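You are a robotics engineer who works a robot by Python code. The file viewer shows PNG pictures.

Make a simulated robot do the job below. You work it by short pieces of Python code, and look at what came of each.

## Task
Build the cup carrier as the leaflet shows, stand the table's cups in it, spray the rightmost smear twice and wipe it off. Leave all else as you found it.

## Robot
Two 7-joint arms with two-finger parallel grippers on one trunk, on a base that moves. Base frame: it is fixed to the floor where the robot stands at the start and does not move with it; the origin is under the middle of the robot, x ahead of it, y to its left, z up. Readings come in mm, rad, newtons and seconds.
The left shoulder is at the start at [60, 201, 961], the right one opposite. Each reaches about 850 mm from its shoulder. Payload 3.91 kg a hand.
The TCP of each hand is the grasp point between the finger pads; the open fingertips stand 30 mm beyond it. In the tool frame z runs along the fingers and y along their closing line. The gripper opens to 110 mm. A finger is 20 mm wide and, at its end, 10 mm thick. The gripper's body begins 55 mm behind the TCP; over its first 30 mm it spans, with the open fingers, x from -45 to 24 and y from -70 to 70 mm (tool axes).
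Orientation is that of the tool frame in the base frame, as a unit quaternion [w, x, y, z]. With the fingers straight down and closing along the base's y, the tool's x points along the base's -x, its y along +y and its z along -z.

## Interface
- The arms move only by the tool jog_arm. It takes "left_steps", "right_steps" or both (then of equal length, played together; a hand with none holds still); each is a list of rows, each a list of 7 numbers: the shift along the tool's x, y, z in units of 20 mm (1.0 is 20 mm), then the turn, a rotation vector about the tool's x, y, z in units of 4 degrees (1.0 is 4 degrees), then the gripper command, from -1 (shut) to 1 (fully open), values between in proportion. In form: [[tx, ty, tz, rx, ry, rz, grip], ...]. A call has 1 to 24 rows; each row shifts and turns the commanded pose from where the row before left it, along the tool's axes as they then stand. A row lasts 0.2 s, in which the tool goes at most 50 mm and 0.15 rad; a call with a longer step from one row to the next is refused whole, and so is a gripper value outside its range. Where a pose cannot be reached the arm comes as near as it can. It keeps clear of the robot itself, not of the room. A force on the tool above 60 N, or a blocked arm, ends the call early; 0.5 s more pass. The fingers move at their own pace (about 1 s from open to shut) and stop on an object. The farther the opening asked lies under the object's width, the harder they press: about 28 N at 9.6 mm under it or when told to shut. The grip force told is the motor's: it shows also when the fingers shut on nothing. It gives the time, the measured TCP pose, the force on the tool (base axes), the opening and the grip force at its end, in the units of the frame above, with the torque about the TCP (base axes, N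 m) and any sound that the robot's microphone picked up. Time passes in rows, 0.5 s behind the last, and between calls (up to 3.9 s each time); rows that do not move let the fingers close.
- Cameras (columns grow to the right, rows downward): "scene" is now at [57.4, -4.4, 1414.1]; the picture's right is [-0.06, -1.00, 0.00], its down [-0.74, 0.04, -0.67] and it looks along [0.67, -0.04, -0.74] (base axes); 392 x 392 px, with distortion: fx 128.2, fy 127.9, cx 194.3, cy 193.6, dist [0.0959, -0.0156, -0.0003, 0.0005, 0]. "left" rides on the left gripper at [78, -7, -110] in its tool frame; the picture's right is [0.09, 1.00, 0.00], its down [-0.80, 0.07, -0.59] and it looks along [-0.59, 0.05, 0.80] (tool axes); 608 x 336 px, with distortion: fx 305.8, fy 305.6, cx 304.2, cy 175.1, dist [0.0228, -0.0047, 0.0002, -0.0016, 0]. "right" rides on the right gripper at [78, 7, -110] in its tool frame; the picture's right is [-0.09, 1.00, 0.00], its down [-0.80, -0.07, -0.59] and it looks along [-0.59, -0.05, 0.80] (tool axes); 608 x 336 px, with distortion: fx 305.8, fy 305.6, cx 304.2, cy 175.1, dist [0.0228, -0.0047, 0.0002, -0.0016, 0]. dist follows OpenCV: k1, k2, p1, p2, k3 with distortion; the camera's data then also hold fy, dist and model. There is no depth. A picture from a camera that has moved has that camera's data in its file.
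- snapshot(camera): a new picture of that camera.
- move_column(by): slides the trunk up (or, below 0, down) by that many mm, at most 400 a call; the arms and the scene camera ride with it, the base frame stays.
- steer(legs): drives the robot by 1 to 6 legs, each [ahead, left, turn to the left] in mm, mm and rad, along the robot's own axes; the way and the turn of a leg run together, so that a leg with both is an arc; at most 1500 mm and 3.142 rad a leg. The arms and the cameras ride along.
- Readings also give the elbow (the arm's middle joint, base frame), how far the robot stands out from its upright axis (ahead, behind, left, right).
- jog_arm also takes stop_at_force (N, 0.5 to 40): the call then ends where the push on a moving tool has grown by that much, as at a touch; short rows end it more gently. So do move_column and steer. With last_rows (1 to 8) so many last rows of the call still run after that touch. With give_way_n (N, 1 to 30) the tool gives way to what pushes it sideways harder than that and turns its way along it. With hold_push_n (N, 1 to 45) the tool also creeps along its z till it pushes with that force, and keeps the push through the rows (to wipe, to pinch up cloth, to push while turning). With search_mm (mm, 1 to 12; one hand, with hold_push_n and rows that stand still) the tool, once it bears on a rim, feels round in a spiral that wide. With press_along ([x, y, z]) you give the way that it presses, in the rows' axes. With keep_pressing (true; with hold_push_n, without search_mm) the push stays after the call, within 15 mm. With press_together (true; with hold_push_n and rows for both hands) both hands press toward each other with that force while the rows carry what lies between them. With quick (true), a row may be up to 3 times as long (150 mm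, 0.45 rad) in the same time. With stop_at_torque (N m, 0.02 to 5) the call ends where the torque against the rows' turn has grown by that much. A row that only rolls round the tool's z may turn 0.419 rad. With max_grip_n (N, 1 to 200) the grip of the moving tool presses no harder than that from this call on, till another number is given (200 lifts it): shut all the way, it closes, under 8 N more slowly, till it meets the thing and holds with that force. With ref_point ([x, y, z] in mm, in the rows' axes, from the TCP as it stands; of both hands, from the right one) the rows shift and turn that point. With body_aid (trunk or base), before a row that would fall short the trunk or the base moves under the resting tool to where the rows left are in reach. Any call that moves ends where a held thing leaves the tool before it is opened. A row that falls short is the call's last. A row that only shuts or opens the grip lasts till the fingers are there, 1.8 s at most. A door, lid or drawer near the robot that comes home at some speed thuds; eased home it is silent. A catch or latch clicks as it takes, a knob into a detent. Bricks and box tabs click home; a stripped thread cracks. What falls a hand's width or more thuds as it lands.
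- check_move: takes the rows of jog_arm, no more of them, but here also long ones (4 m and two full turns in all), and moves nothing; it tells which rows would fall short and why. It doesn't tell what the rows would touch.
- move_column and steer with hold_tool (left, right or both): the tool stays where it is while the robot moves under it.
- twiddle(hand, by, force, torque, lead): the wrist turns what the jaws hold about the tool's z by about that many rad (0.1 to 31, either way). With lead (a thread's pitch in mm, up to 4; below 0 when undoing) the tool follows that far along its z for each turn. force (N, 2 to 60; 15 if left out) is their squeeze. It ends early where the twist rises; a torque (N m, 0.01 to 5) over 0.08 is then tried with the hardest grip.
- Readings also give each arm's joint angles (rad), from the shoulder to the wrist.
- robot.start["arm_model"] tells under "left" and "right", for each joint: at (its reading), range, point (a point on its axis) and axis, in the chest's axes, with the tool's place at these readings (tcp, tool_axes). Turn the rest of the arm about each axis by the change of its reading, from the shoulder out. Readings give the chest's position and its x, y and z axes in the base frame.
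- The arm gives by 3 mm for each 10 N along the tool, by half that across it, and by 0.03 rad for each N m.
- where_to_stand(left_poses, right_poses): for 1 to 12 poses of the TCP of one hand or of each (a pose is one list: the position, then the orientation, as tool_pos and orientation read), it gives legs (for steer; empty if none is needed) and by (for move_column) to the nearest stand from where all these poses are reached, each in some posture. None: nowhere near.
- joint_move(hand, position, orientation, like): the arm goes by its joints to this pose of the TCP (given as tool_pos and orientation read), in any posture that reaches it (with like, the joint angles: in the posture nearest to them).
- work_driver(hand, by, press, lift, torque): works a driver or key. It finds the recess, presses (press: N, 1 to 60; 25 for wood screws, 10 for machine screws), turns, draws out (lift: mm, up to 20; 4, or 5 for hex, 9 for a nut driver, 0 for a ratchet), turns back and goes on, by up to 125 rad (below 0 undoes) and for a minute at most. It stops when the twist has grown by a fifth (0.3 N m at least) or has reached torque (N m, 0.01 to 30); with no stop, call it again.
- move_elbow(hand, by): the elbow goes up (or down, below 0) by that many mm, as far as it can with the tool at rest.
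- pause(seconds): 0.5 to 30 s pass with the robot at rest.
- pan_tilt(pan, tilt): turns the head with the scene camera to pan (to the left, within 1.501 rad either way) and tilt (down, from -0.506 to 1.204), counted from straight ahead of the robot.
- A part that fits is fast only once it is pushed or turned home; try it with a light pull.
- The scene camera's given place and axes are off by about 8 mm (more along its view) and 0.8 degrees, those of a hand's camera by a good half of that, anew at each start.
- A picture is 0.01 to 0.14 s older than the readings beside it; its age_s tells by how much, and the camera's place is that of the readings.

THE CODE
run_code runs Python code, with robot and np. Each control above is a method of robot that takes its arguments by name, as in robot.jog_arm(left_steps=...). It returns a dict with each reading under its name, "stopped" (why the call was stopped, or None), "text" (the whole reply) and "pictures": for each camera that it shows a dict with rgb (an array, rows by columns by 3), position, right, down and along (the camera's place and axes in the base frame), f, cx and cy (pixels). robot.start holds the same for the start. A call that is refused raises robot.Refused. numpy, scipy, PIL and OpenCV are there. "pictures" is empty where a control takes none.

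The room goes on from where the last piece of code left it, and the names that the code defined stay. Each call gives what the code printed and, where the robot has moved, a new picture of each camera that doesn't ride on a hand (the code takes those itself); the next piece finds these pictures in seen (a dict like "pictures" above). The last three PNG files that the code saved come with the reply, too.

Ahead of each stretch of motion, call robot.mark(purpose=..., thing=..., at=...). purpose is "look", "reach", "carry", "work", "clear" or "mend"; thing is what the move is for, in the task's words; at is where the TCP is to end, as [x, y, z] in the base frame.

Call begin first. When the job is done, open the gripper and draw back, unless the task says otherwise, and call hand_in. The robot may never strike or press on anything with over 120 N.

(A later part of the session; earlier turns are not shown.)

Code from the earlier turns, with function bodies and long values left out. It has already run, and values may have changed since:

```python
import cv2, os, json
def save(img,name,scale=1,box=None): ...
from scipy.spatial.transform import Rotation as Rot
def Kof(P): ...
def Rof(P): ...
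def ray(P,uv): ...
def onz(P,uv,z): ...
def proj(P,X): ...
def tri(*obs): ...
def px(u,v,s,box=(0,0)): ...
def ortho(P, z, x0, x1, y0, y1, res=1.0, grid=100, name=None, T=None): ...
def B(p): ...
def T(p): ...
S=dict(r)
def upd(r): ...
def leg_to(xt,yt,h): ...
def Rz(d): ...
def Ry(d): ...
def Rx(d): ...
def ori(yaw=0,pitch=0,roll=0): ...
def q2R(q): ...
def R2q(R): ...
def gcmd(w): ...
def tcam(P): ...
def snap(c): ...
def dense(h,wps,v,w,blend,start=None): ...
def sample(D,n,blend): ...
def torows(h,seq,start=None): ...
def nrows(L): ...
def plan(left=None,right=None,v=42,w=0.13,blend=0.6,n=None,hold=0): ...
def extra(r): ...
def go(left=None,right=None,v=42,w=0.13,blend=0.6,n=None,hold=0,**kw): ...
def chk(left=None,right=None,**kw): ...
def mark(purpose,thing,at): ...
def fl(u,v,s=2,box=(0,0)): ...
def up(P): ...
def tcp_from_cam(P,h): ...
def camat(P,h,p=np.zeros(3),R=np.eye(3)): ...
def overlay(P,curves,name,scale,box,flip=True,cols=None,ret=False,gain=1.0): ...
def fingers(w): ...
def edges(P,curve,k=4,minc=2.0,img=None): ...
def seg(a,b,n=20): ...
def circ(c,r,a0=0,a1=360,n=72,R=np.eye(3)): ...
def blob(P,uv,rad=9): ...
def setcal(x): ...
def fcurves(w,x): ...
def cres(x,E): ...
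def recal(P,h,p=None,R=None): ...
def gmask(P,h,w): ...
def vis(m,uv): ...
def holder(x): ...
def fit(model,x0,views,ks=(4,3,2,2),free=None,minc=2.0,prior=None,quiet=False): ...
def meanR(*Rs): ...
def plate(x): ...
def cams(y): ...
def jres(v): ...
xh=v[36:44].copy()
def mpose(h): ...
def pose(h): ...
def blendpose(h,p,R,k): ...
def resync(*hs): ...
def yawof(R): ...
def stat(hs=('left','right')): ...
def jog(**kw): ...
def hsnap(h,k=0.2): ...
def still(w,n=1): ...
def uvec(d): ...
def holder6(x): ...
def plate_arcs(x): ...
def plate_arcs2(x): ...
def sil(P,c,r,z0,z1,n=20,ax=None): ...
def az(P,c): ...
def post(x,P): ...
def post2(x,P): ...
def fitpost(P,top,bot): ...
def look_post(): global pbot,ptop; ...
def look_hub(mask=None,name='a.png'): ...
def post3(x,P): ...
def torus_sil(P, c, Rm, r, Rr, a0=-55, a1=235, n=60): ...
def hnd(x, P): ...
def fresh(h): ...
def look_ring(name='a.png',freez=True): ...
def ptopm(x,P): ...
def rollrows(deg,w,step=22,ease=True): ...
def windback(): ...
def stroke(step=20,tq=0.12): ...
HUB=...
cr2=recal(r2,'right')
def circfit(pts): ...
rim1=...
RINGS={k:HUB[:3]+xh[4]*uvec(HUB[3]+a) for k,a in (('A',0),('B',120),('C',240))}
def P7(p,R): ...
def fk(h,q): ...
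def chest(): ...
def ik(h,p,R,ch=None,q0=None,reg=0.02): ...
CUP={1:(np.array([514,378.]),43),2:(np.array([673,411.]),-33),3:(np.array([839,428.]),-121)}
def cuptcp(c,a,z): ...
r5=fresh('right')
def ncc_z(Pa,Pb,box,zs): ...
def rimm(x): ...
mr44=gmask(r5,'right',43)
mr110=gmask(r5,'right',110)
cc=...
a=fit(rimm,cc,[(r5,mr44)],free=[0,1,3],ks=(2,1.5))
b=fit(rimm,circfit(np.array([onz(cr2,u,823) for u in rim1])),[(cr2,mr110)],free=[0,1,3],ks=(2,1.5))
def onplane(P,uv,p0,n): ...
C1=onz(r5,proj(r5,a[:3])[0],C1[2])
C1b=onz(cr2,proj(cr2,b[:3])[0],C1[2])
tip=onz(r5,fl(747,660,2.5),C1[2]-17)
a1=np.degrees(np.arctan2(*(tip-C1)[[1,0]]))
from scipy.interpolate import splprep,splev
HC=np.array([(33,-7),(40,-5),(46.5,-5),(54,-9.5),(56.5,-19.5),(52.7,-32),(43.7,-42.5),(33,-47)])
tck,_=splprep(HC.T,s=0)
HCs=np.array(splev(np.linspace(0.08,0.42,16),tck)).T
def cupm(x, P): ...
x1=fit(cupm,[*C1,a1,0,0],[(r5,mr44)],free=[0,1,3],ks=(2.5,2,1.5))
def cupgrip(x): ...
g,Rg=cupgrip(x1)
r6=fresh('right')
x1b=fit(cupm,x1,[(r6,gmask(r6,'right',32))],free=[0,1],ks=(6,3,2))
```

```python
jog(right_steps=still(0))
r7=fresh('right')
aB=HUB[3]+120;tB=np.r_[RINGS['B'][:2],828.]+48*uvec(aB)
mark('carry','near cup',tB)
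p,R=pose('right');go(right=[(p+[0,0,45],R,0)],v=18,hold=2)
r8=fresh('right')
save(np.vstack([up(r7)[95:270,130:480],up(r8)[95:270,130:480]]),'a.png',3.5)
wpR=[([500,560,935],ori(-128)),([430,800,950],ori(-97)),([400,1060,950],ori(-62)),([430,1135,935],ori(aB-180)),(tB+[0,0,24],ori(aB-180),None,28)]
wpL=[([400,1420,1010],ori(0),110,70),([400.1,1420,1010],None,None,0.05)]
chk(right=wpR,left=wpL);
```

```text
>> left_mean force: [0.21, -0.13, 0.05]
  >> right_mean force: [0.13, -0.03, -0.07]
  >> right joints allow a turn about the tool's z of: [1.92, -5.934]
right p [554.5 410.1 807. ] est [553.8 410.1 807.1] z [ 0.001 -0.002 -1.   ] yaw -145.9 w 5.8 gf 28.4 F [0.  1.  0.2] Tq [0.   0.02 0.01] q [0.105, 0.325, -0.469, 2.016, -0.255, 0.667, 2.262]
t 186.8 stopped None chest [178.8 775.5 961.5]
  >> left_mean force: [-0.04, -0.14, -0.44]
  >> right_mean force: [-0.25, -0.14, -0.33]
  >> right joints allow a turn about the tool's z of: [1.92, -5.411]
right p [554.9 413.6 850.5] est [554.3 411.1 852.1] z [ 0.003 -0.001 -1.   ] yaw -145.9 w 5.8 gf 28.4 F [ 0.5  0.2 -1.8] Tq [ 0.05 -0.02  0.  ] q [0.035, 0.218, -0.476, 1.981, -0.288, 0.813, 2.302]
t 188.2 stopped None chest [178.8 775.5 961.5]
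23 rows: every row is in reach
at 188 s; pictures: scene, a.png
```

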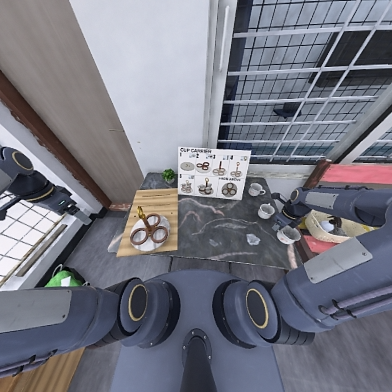

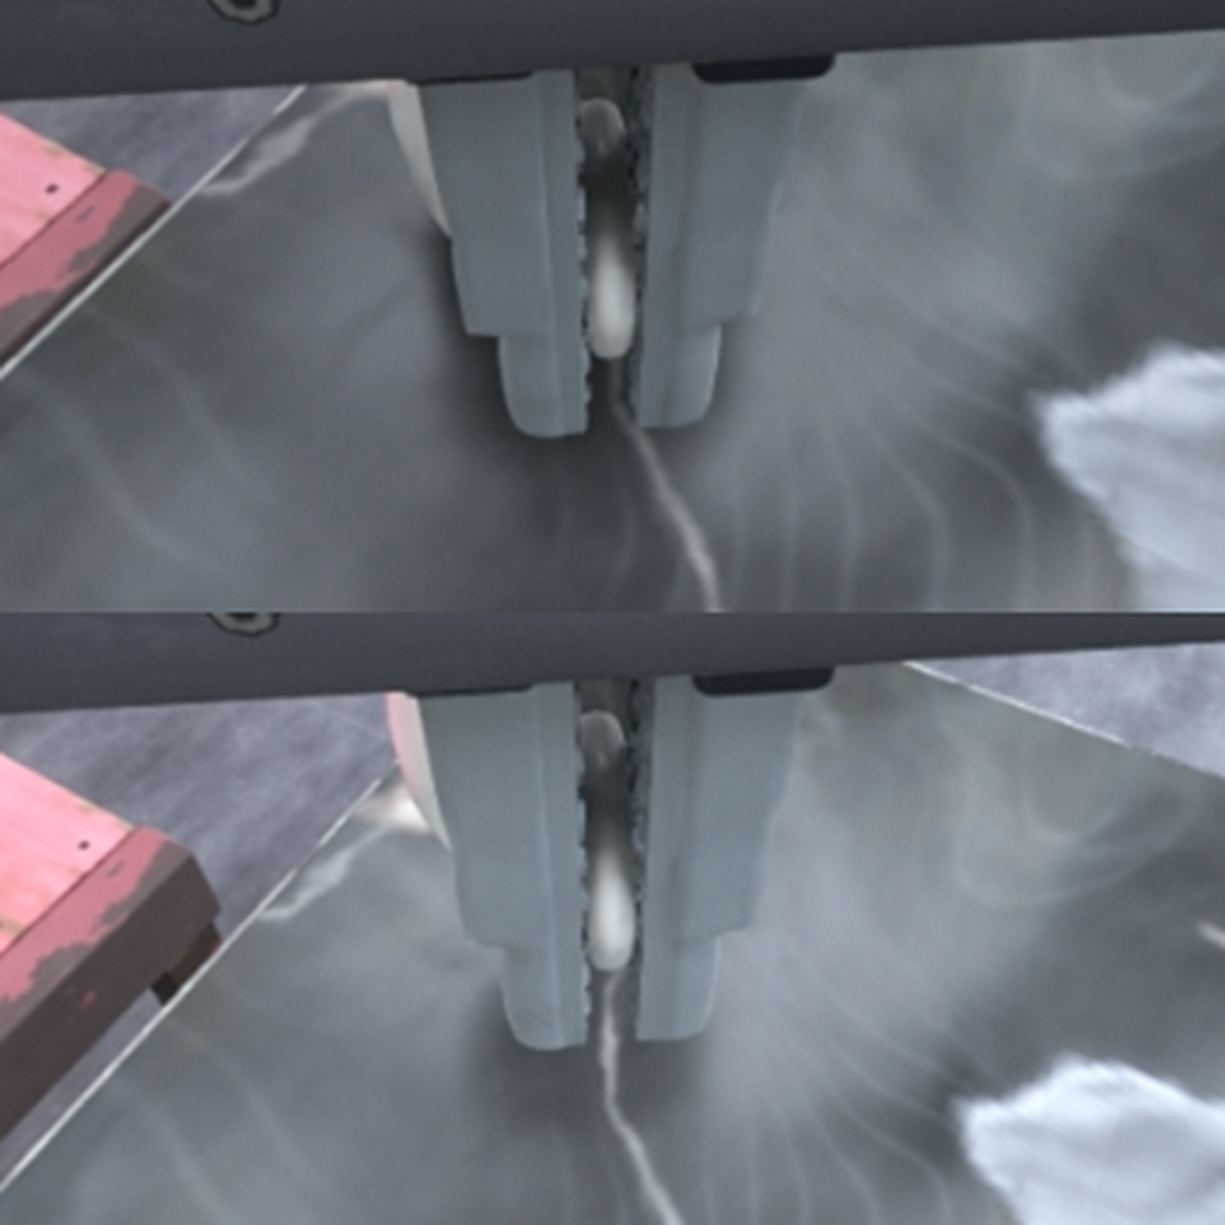

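```python
go(right=wpR,left=wpL,hold=1)
```

```text
>> left joints allow a turn about the tool's z of: [1.92, -4.538]
  >> right joints allow a turn about the tool's z of: [1.047, -5.585]
left p [ 399.1 1419.9 1009.7] est [ 399.9 1420.  1009.9] z [-0.001 -0.004 -1.   ] yaw -0.2 w 108.0 gf 0.1 F [0.2 0.  0.5] Tq [ 0.02  0.03 -0.03] q [0.574, 0.218, -0.552, 1.203, -0.044, 1.442, -1.168]
right p [ 452.7 1116.9  851.4] est [ 453.9 1117.8  851.8] z [ 0.003 -0.003 -1.   ] yaw -52.2 w 5.8 gf 28.2 F [ 0.4 -0.2 -0.3] Tq [-0.    0.01  0.01] q [-1.007, 1.299, 0.33, 0.939, -0.478, 1.299, 2.349]
t 193.9 stopped None chest [179.7 776.9 961.2]
at 194 s; pictures: scene
```

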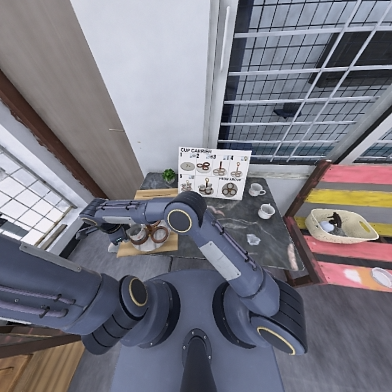

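```python
def look_place(k,cupoff,name='a.png'):
    P=fresh('right');m=gmask(P,'right',8);c=P['tp']+P['tR']@cupoff
    cv2.fillConvexPoly(m,cv2.convexHull(proj(P,np.vstack([circ(c,36),circ(c-[0,0,50],35),circ(c-[0,0,66],28)])).astype(np.int32)),1)
    for q in PLACED:
        cv2.fillConvexPoly(m,cv2.convexHull(proj(P,np.vstack([circ([*RINGS[q][:2],848],37),circ([*RINGS[q][:2],795],35)])).astype(np.int32)),1)
    h=fit(holder,HUB,[(P,m)],free=[0,1,2],ks=(8,6,4,3,2,2))
    rc=h[:3]+xh[4]*uvec(h[3]+{'A':0,'B':120,'C':240}[k]);print('ring-cup',rc-c)
    overlay(P,holder(h)[:6]+[circ([c[0],c[1],h[2]],29)],name,3,(80,95,530,336),cols=[(0,255,0)]*6+[(255,0,0)]);return P,h,rc-c
PLACED=[];cupoff=np.array([-47.5,0,-21.])
r9,h9,d=look_place('B',cupoff)
save(snap('scene')['rgb'],'b.png',10,(100,180,200,270))
```

```text
fit [ 509.92 1042.3   805.42    7.9    55.95   42.94   31.13    4.27] mad 0.35 21
ring-cup [ -6.409   7.713 -67.279]
at 194 s; pictures: a.png, b.png
```

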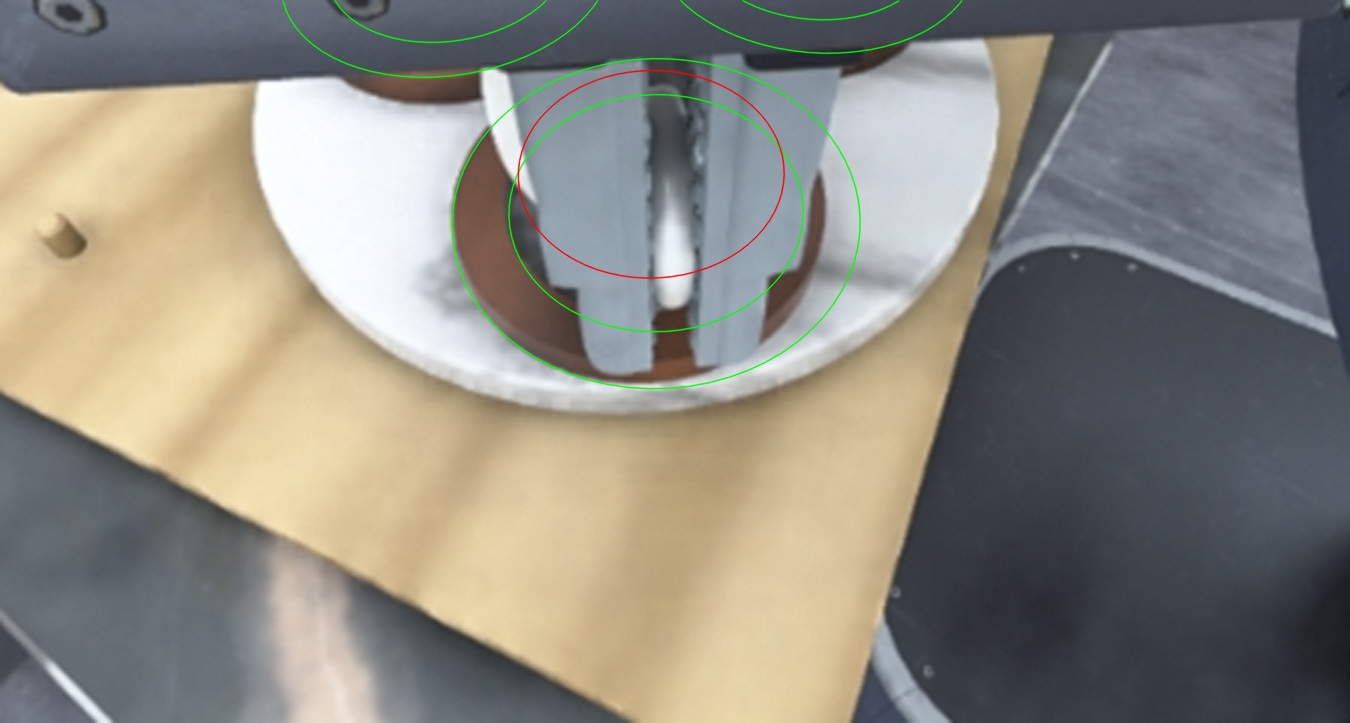

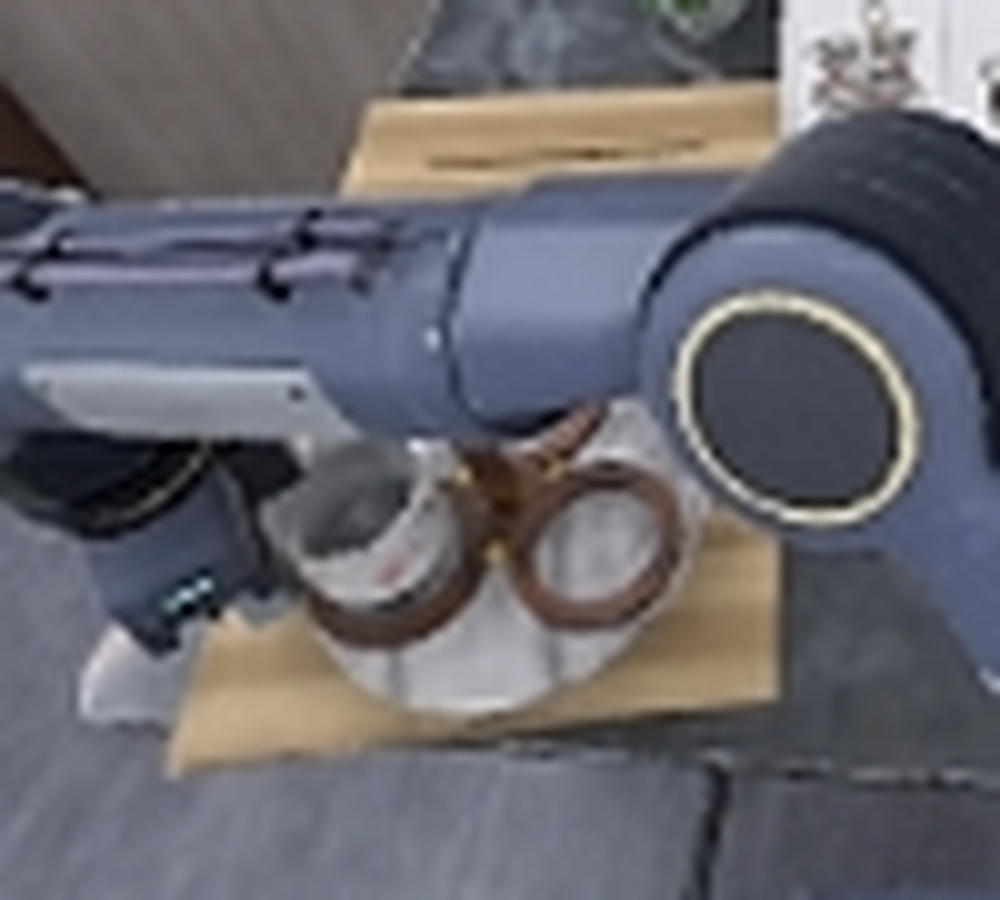

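```python
def platev(x,P):
    a=az(P,x[:3]);c=np.array(x[:3])
    return [circ(c,99.4,a+50,a+110,30),circ(c,99.4,a-110,a-50,30),circ(c-[0,0,x[3]],99.4,a-50,a+50,40)]
def look_place(k,cupoff,name='a.png'):
    P=fresh('right');m=gmask(P,'right',8);c=P['tp']+P['tR']@cupoff
    Q=dict(P);im=P['rgb'].astype(float);ch=np.clip(128+(im[...,0]-im[...,2])/(im.sum(2)+20)*500,0,255);Q['rgb']=np.repeat(ch[...,None],3,2)
    xq=fit(platev,[HUB[0],HUB[1],782,12],[(Q,m)],free=[0,1],ks=(7,5,3,2,2))
    xq2=fit(platev,xq,[(Q,m)],free=[0,1,2],ks=(2,2))
    h=HUB.copy();h[:2]=xq[:2];h[2]=792
    rc=h[:3]+xh[4]*uvec(h[3]+{'A':0,'B':120,'C':240}[k]);print('ring-cup',rc-c)
    overlay(P,holder(h)[:6]+platev(xq,P)+[circ([c[0],c[1],h[2]],29)],name,3,(80,95,530,336),cols=[(0,255,0)]*9+[(255,0,0)]);return P,h,rc-c
r9,h9,d=look_place('B',cupoff)
```

```text
fit [ 519.19 1035.35  782.     12.  ] mad 0.51 71
fit [ 518.71 1035.94  784.21   12.  ] mad 0.04 71
ring-cup [  2.863   0.759 -80.7  ]
at 194 s; pictures: a.png
```

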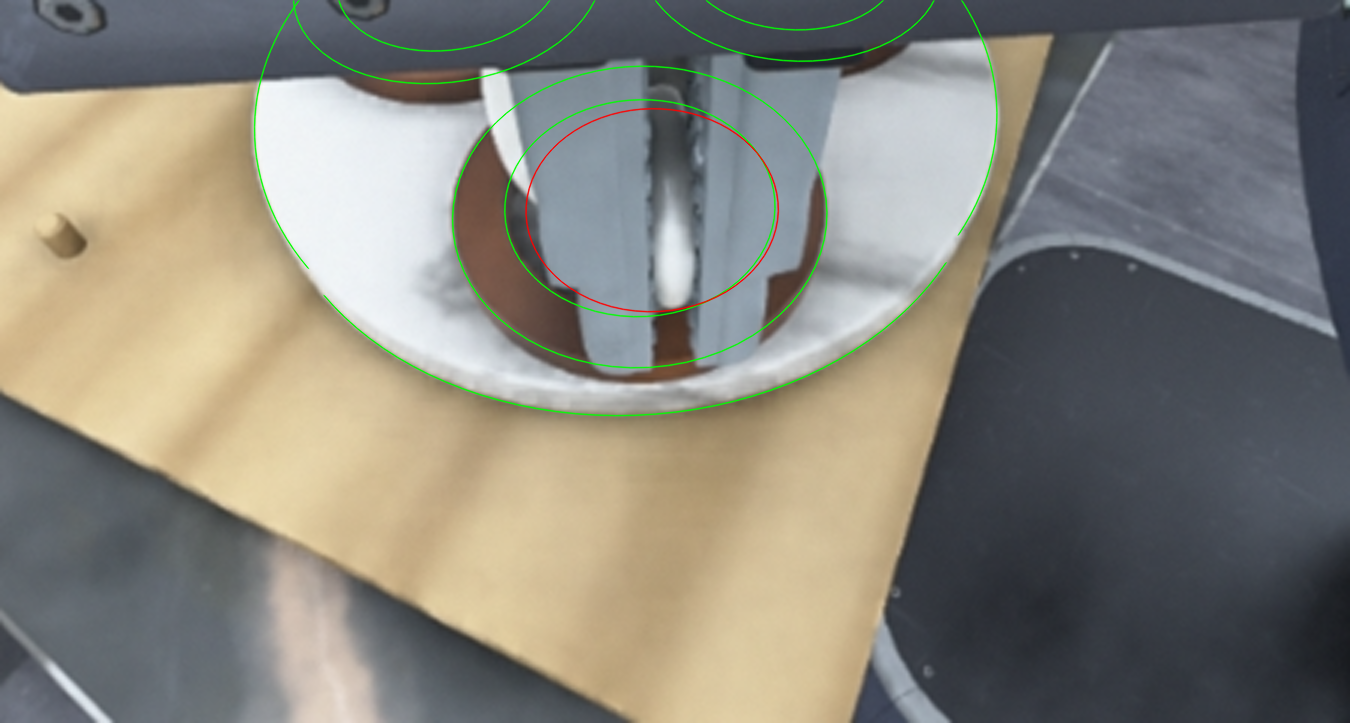

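```python
p,R=pose('right');dd=np.array([1.9,0.7,0])
go(right=[(p+dd+[0,0,-8],R,0),(p+dd+[0,0,-29],R,0)],v=3,stop_at_force=3)
r10,h10_,d=look_place('B',cupoff)
```

```text
>> right joints allow a turn about the tool's z of: [1.047, -5.585]
  >> stopped in row 11 (right hand): the force on the tool changed by as much as was asked; the commanded pose now lies on the row's line, as far along as the tool got
right p [ 453.  1118.8  829.2] est [ 453.  1118.8  829.2] z [ 0.003 -0.003 -1.   ] yaw -52.2 w 5.8 gf 27.8 F [0.1 0.  0.3] Tq [0.02 0.03 0.02] q [-0.995, 1.335, 0.344, 0.942, -0.508, 1.267, 2.36]
t 196.6 stopped stopped in row 11 (right hand): the force on the tool changed by as much as was asked; the commanded pose now lies on the row's line, as far along as the tool got chest [180.4 777.1 961.3]
fit [ 517.95 1034.64  782.     12.  ] mad 0.47 46
fit [ 517.52 1035.29  784.15   12.  ] mad 0.22 46
ring-cup [  1.494  -1.62  -58.7  ]
at 197 s; pictures: scene, a.png
```

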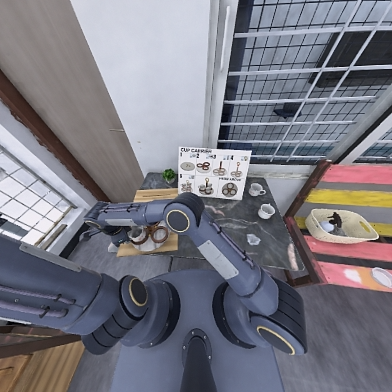

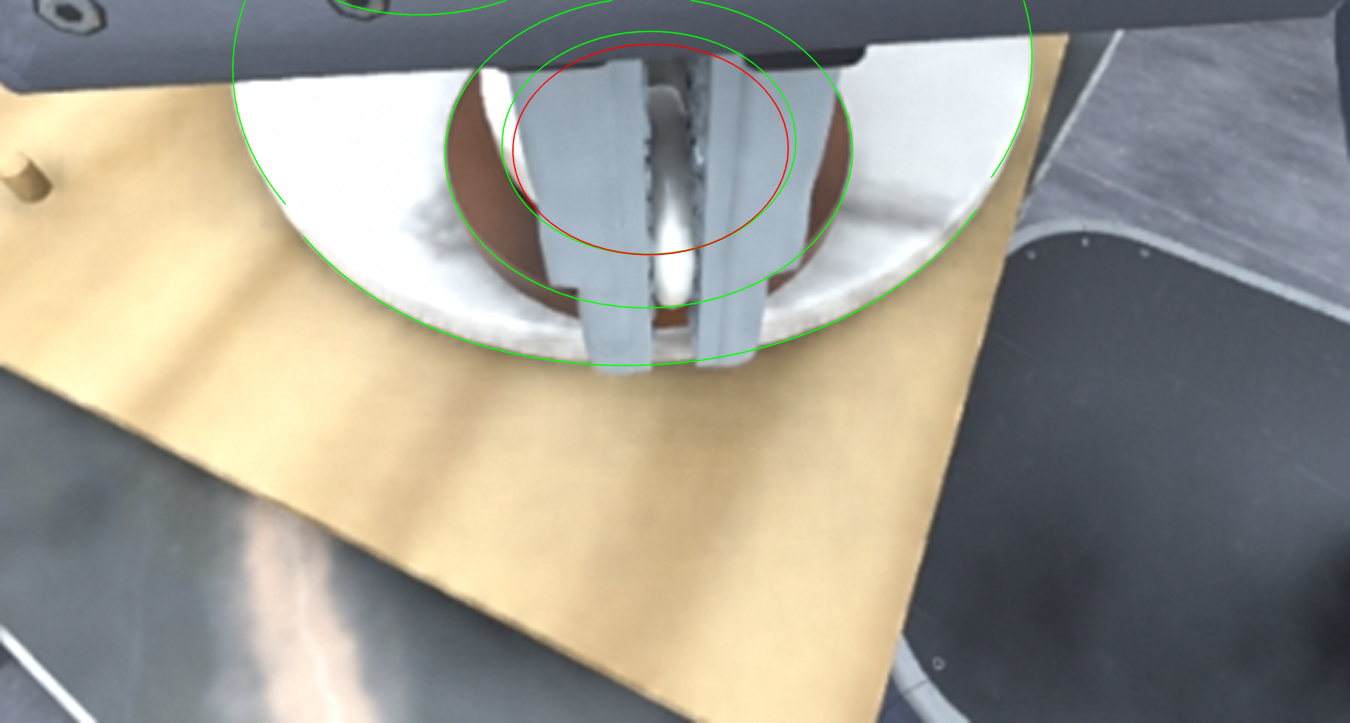

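```python
p,R=pose('right');mark('clear','near cup',[436,1138,915])
jog(right_steps=still(30))
go(right=[(p+6*uvec(aB)+[0,0,25],R,40,20),([436,1138,915],R,44)],v=35)
r11=fresh('right')
xc=fit(cupm,[*RINGS['B'][:2],849,aB,0,0],[(r11,mr44)],free=[0,1,2,3],ks=(5,3,2,1.5))
h=fit(holder,HUB,[(r11,mr44)],free=[0,1],ks=(3,2,1.5))
overlay(r11,cupm(xc,r11),'a.png',4,(130,95,480,336))
```

```text
>> left_mean force: [-0.24, -0.21, 0.17]
  >> right_mean force: [0.11, -0.24, -0.25]
  >> right joints allow a turn about the tool's z of: [1.047, -5.585]
right p [ 452.9 1118.7  829.5] est [ 453.  1118.1  829.5] z [ 0.001 -0.004 -1.   ] yaw -52.2 w 29.7 gf 0.1 F [-0.8 -1.1 -0.9] Tq [ 0.   -0.01  0.01] q [-0.995, 1.337, 0.344, 0.941, -0.506, 1.269, 2.36]
t 197.3 stopped None chest [180.5 777.1 961.3]
  >> right joints allow a turn about the tool's z of: [0.698, -5.411]
right p [ 438.2 1138.5  918.6] est [ 436.5 1138.1  915.9] z [-0.003 -0.008 -1.   ] yaw -51.7 w 44.8 gf 0.0 F [0.4 0.6 1. ] Tq [ 0.04 -0.01  0.03] q [-1.082, 1.311, 0.356, 0.702, -0.456, 1.518, 2.318]
t 198.9 stopped None chest [180.3 777.2 961.3]
fit [ 485.04 1076.43  847.54  127.14    0.      0.  ] mad 0.3 71
fit [ 516.99 1038.04  792.77    7.9    55.95   42.94   31.13    4.27] mad 0.51 147
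at 199 s; pictures: scene, a.png
```

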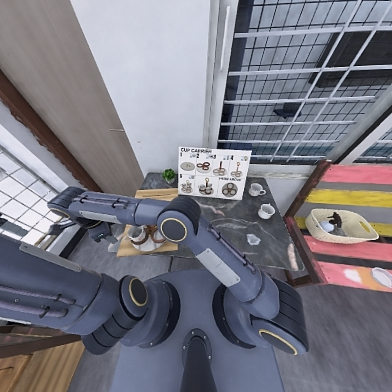

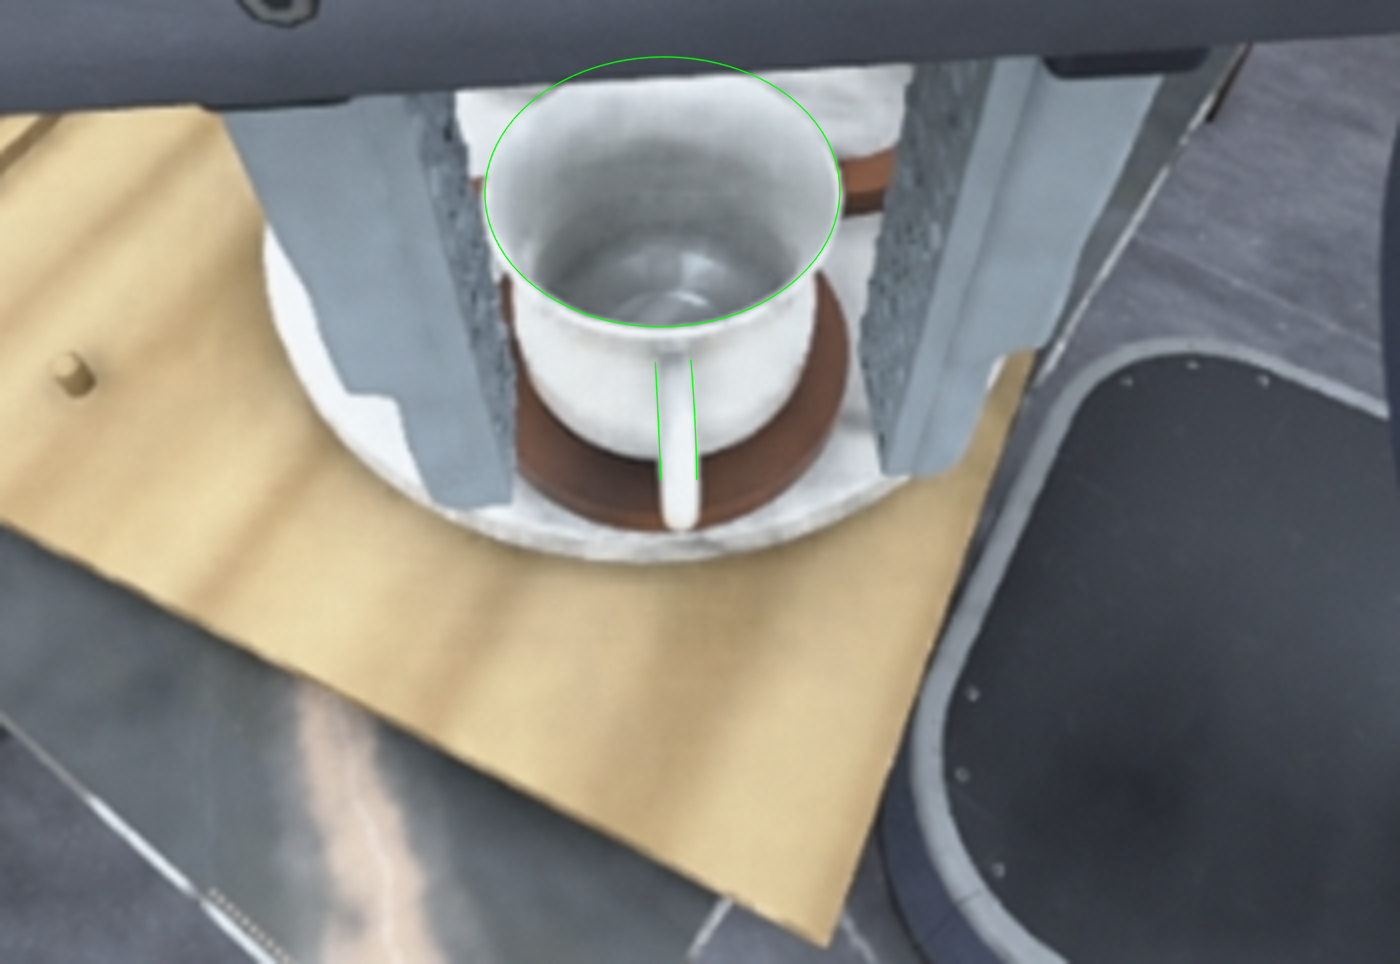

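```python
CUP[2]=(np.array([669,415.]),-35);CUP[3]=(np.array([832,434.]),-118)
g=cuptcp(*CUP[2],882);mark('reach','middle cup',g)
wp1=[([412,1060,945],ori(-30)),([505,715,945],ori(48))]
c=chk(right=wp1,w=0.14)
go(right=wp1,w=0.14)
r12=fresh('right');save(up(r12),'b.png',2.5)
wp2=[(g,ori(145),44)]
c=chk(right=wp2,w=0.14)
if 'every row' in c['text']: go(right=wp2,w=0.14,hold=1)
```

```text
14 rows: every row is in reach
  >> right joints allow a turn about the tool's z of: [2.967, -3.84]
right p [498.8 715.5 939.5] est [498.8 715.5 939.5] z [ 0.002  0.008 -1.   ] yaw 47.7 w 44.8 gf 0.0 F [-0.7 -0.9 -0.1] Tq [-0.    0.01  0.01] q [0.113, 0.274, 0.82, 2.063, -0.499, 1.175, 0.206]
t 202.2 stopped None chest [180.2 776.1 960.4]
14 rows: every row is in reach
  >> right joints allow a turn about the tool's z of: [6.283, -0.698]
right p [710.3 385.9 882. ] est [708.8 387.1 882. ] z [-0.003 -0.006 -1.   ] yaw 144.9 w 44.8 gf 0.1 F [-0.1 -0.8 -0.3] Tq [-0.03  0.   -0.01] q [0.841, 0.668, 0.817, 1.326, -0.846, 1.353, -2.41]
t 206.3 stopped None chest [179.5 775.9 960.7]
at 206 s; pictures: scene, b.png
```

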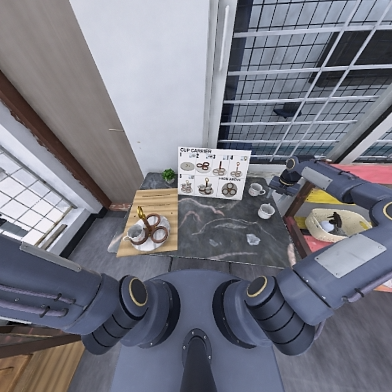

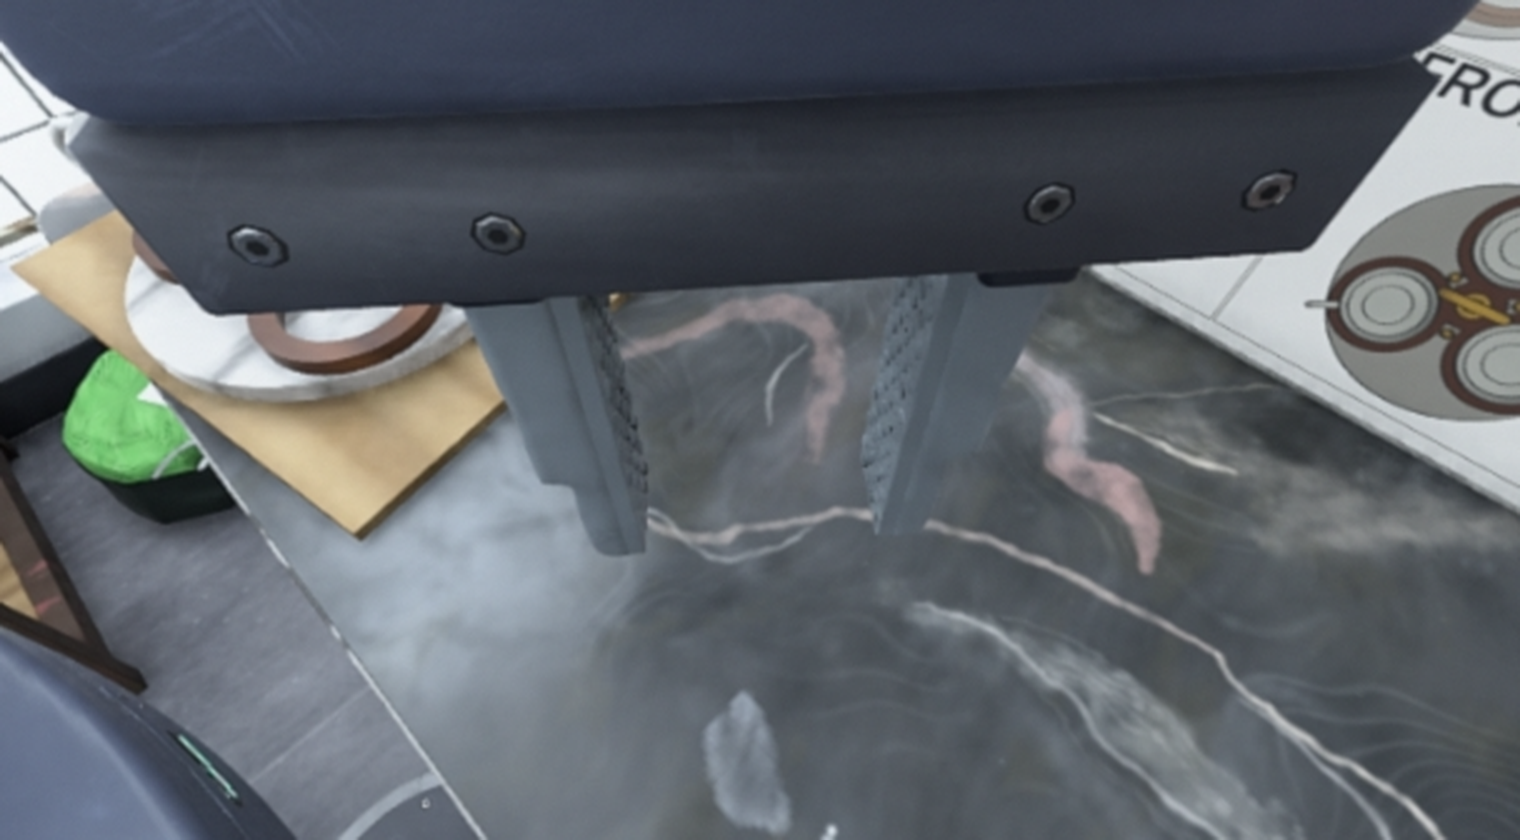

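```python
r13=fresh('right')
overlay(r13,cupm([669,415,828,-35,0,0],r13),'a.png',5,(170,95,440,300))
```

```text
at 206 s; pictures: a.png
```

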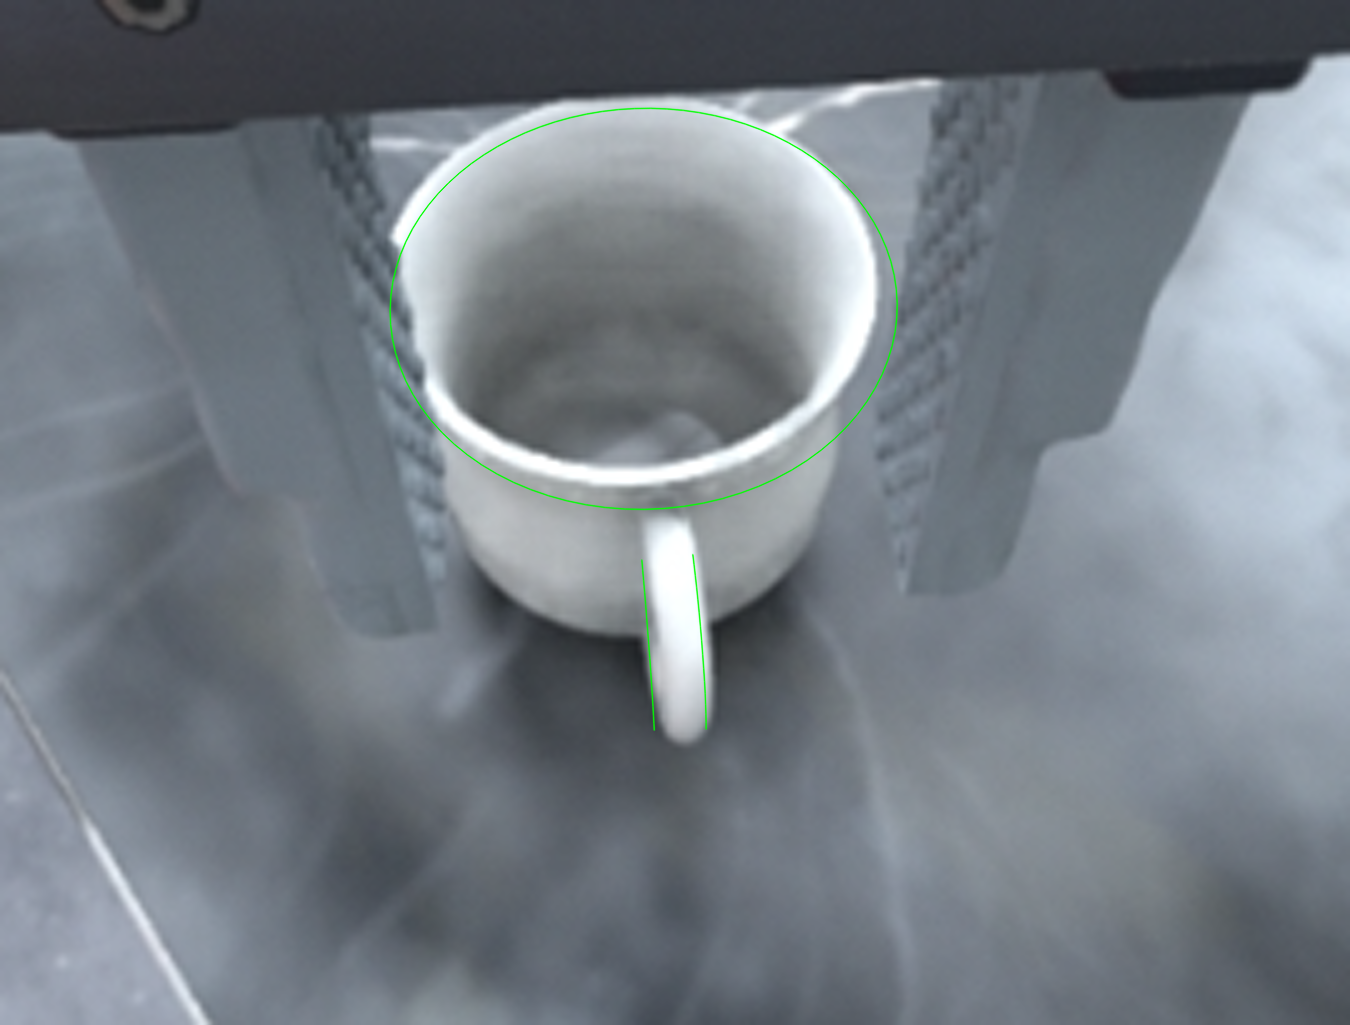

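```python
print('elbow',T(S['right_elbow']))
cc=circfit(np.array([onz(r13,fl(*a,5,(170,95)),828) for a in [(393,235),(470,140),(790,143),(878,290),(810,418),(620,486),(450,422)]]));print(cc)
x2=fit(cupm,[*cc[:3],-32,0,0],[(r13,mr44)],free=[0,1,3],ks=(2,1.5,1.5))
g,Rg=cupgrip(x2);print(g)
mark('reach','middle cup',g)
go(right=[(g+[0,0,50],Rg,40),(g,Rg,32)],v=22,hold=1)
r14=fresh('right');x2b=fit(cupm,x2,[(r14,gmask(r6,'right',32))],free=[0,1],ks=(6,3,2))
e=r14['tR'].T@(x2b[:3]-r14['tp']);print(e)
if abs(e[1])<3 and abs(e[0]+48)<4:
    jog(right_steps=still(0))
r15=fresh('right')
save(np.vstack([up(r14)[95:250,130:480],up(r15)[95:250,130:480]]),'a.png',3.5)
```

```text
elbow [ 407.981  351.256 1156.1  ]
[665.298 415.44  828.     34.04 ]
fit [664.79 415.39 828.   -31.69   0.     0.  ] mad 0.21 60
[706.057 389.911 808.   ]
  >> right joints allow a turn about the tool's z of: [6.283, -0.698]
right p [707.6 392.9 805.9] est [706.4 390.7 807.5] z [ 0.     0.002 -1.   ] yaw 148.2 w 31.9 gf 0.0 F [ 0.2 -1.1 -0.3] Tq [-0.03 -0.02  0.  ] q [0.871, 0.773, 0.784, 1.415, -0.937, 1.197, -2.396]
t 207.7 stopped None chest [179.5 775.8 960.7]
fit [659.61 418.97 828.   -31.69   0.     0.  ] mad 0.2 24
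[-54.76    2.593 -21.21 ]
at 208 s; pictures: scene, a.png
```

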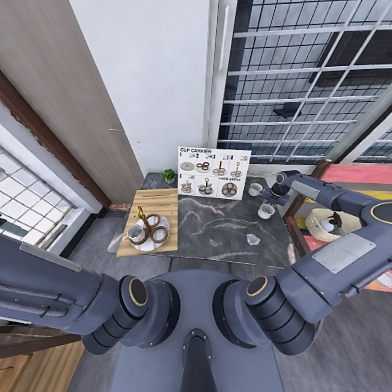

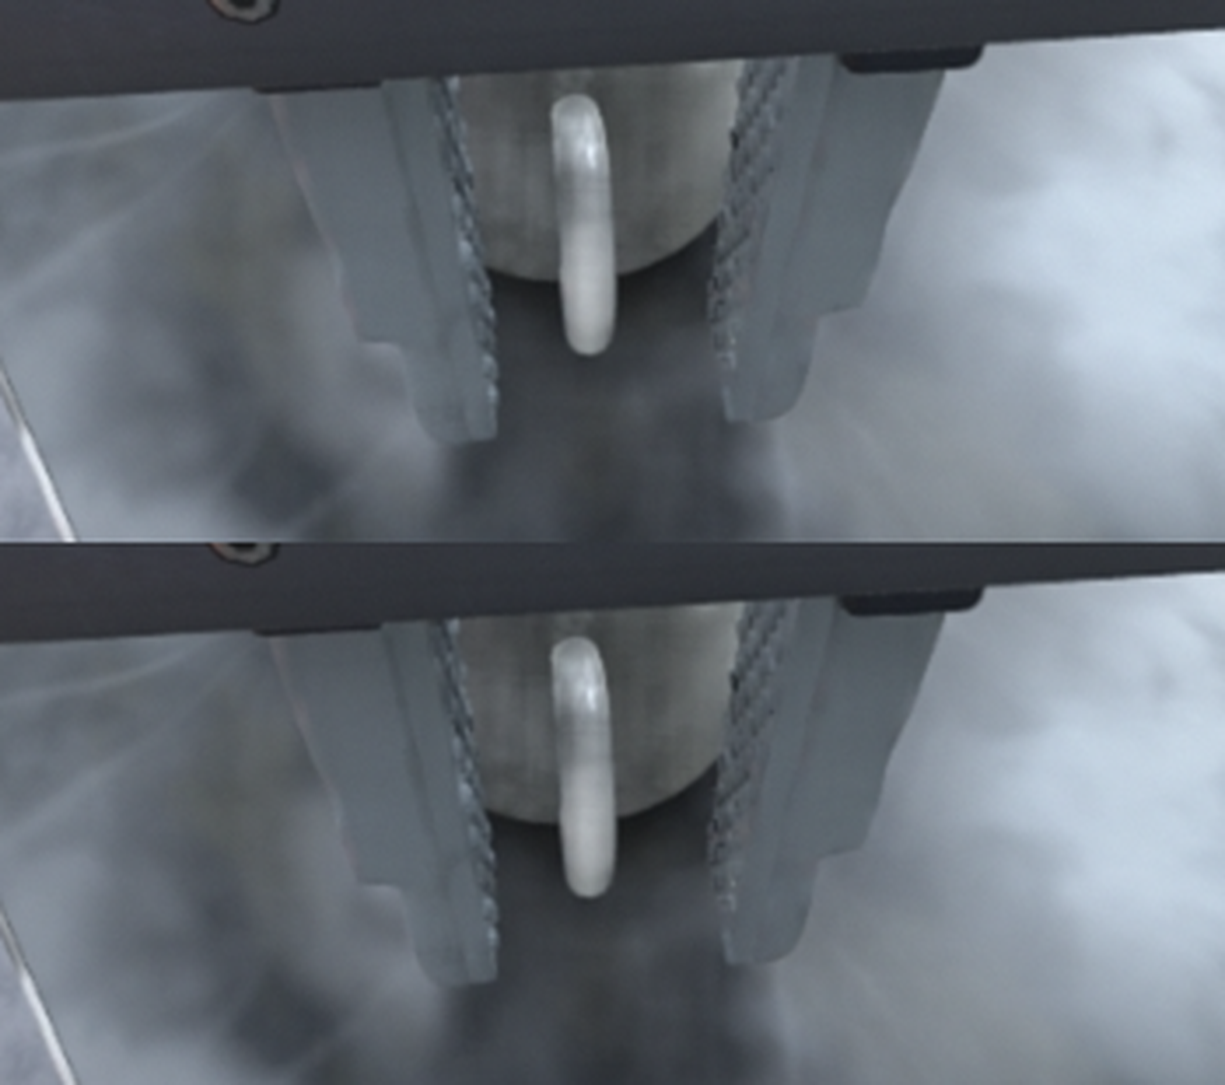

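```python
jog(right_steps=[[0,1.8/20,0,0,0,0,gcmd(24)]]+still(0))
r15=fresh('right');zpick=r15['tp'][2];print(zpick)
aA=HUB[3];tA=np.r_[RINGS['A'][:2],829.]+47.5*uvec(aA)
p,R=pose('right')
wpR=[(p+[0,0,40],R,0,20),([690,520,895],ori(156)),([668,900,895],ori(180)),([636,1035,885],ori(aA+180)),(tA+[0,0,24],ori(aA+180),None,18)]
c=chk(right=wpR)
if 'every row' in c['text'] and 4<S['right_gripper_width']<8:
    mark('carry','middle cup',tA);go(right=wpR,hold=1)
```

```text
>> right joints allow a turn about the tool's z of: [6.283, -0.698]
right p [706.6 390.9 807.2] est [706.6 390.9 806.8] z [ 0.001  0.004 -1.   ] yaw 148.2 w 6.0 gf 28.5 F [ 0.9 -0.3  0. ] Tq [0.01 0.02 0.  ] q [0.874, 0.77, 0.784, 1.419, -0.934, 1.199, -2.4]
t 208.6 stopped None chest [179.5 775.9 960.7]
807.5963129670795
22 rows: every row is in reach
  >> right joints allow a turn about the tool's z of: [5.236, -0.873]
right p [ 618.9 1048.9  853.9] est [ 620.2 1050.   853.2] z [ 0.006  0.001 -1.   ] yaw -172.0 w 5.9 gf 27.9 F [-0.3 -0.7 -1. ] Tq [ 0.01 -0.07 -0.06] q [-0.579, 1.412, 0.826, 0.777, -1.03, 1.525, -2.023]
t 214.0 stopped None chest [180.3 778.  960.7]
at 214 s; pictures: scene
```

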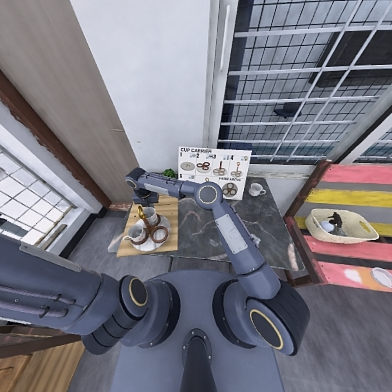

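```python
r16,h16,d=look_place('A',cupoff)
```

```text
fit [ 519.46 1034.69  782.     12.  ] mad 0.37 74
fit [ 519.76 1034.69  783.08   12.  ] mad 0.28 74
ring-cup [  2.801   0.205 -82.772]
at 214 s; pictures: a.png
```

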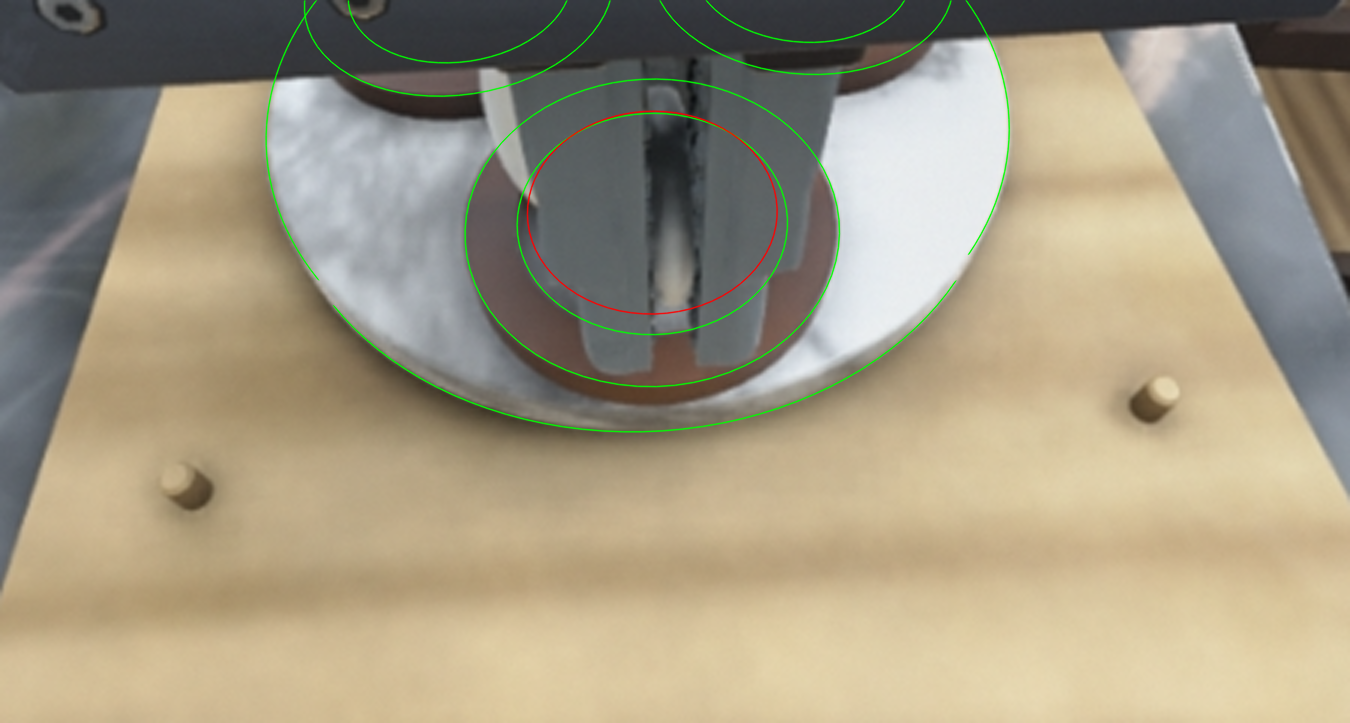

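```python
p,R=pose('right');dd=np.array([2.2,0.1,0])
r=go(right=[(p+dd+[0,0,-8],R,0),(p+dd+[0,0,-30],R,0)],v=3,stop_at_force=3)
r17,h17,d=look_place('A',cupoff);print('elbow',T(S['right_elbow']))
```

```text
>> right joints allow a turn about the tool's z of: [5.236, -1.047]
  >> stopped in row 11 (right hand): the force on the tool changed by as much as was asked; the commanded pose now lies on the row's line, as far along as the tool got
right p [ 620.1 1048.5  830.2] est [ 620.1 1048.5  830.2] z [ 0.002  0.002 -1.   ] yaw -172.0 w 5.9 gf 28.3 F [0.4 0.3 0.7] Tq [ 0.02  0.05 -0.04] q [-0.564, 1.44, 0.806, 0.798, -1.035, 1.482, -2.018]
t 216.8 stopped stopped in row 11 (right hand): the force on the tool changed by as much as was asked; the commanded pose now lies on the row's line, as far along as the tool got chest [180.2 778.  960.6]
fit [ 518.64 1035.11  782.     12.  ] mad 0.56 51
fit [ 519.27 1035.15  784.13   12.  ] mad 0.25 50
ring-cup [  1.339   0.883 -59.324]
elbow [ 526.688  750.537 1064.9  ]
at 217 s; pictures: scene, a.png
```

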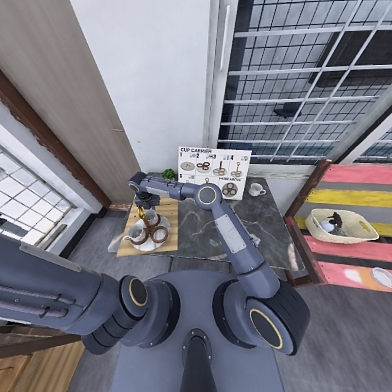

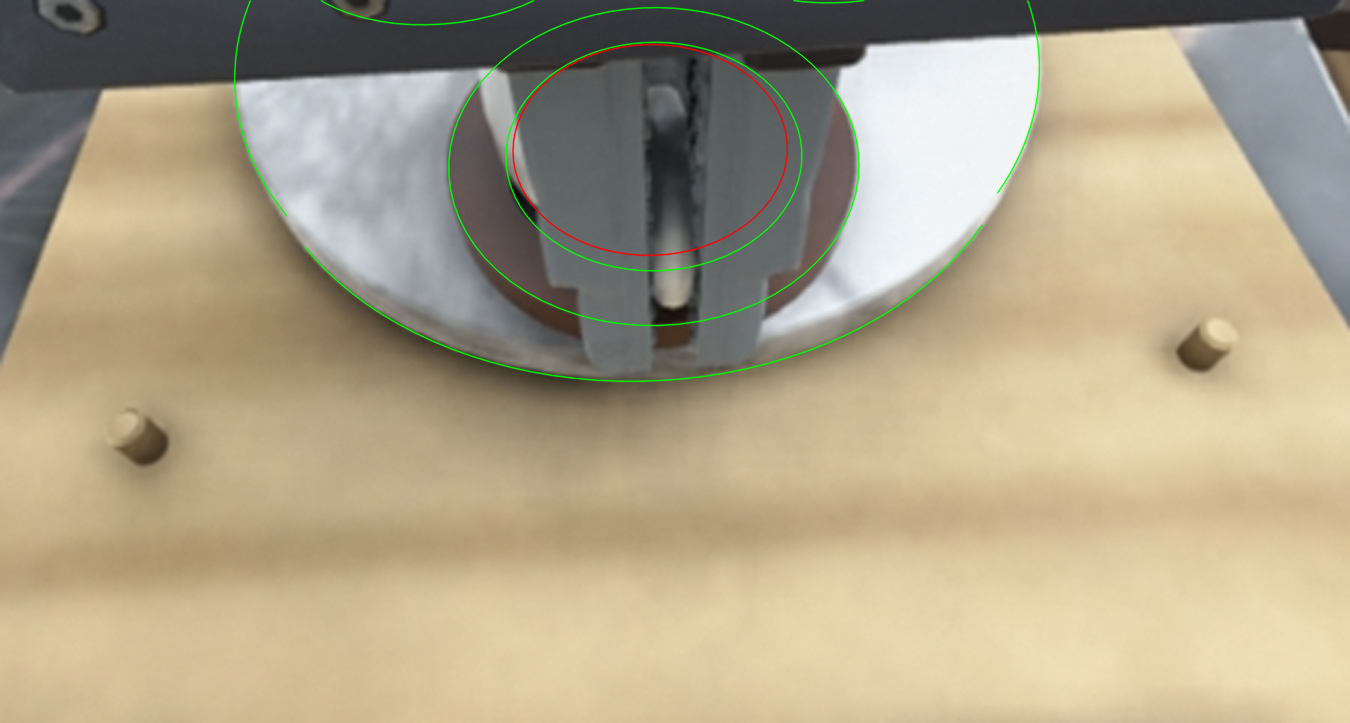

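```python
p,R=pose('right');mark('clear','middle cup',[638,1046,908])
jog(right_steps=still(30))
go(right=[(p+6*uvec(aA)+[0,0,25],R,40,20),([638,1046,908],R,44)],v=35)
r18=fresh('right');save(up(r18),'b.png',3,(130,95,480,336))
g=cuptcp(*CUP[3],885);mark('reach','far cup',g)
wp=[([690,560,915],ori(104)),(g,ori(62),44)]
c=chk(right=wp,w=0.14)
if 'every row' in c['text']: go(right=wp,w=0.14,hold=1)
```

```text
>> left_mean force: [-0.01, -0.23, -0.03]
  >> right_mean force: [-0.07, 0.15, 0.11]
  >> right joints allow a turn about the tool's z of: [5.236, -1.047]
right p [ 620.2 1049.7  830.3] est [ 619.9 1048.9  830.4] z [ 0.002  0.    -1.   ] yaw -172.0 w 30.1 gf 0.1 F [-0.  -0.2 -0.3] Tq [-0.02 -0.    0.  ] q [-0.569, 1.442, 0.806, 0.791, -1.035, 1.484, -2.019]
t 217.8 stopped None chest [180.2 778.  960.7]
  >> right joints allow a turn about the tool's z of: [5.236, -0.873]
right p [ 636.8 1049.   908.3] est [ 637.7 1046.7  908.1] z [ 0.  0. -1.] yaw -172.2 w 43.8 gf 0.1 F [-0.6 -0.6 -0.3] Tq [-0.01 -0.    0.01] q [-0.651, 1.391, 0.812, 0.569, -0.988, 1.66, -2.142]
t 219.0 stopped None chest [180.3 778.  960.7]
19 rows: every row is in reach
  >> right joints allow a turn about the tool's z of: [4.363, -1.92]
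right p [816.4 389.4 884.7] est [816.4 389.4 884.7] z [ 0.007  0.001 -1.   ] yaw 62.5 w 43.8 gf 0.0 F [0.1 0.2 0.8] Tq [ 0.01  0.01 -0.01] q [0.469, 0.916, 0.485, 0.73, -0.723, 1.497, -1.162]
t 224.0 stopped None chest [180.2 777.2 960.4]
at 224 s; pictures: scene, b.png
```

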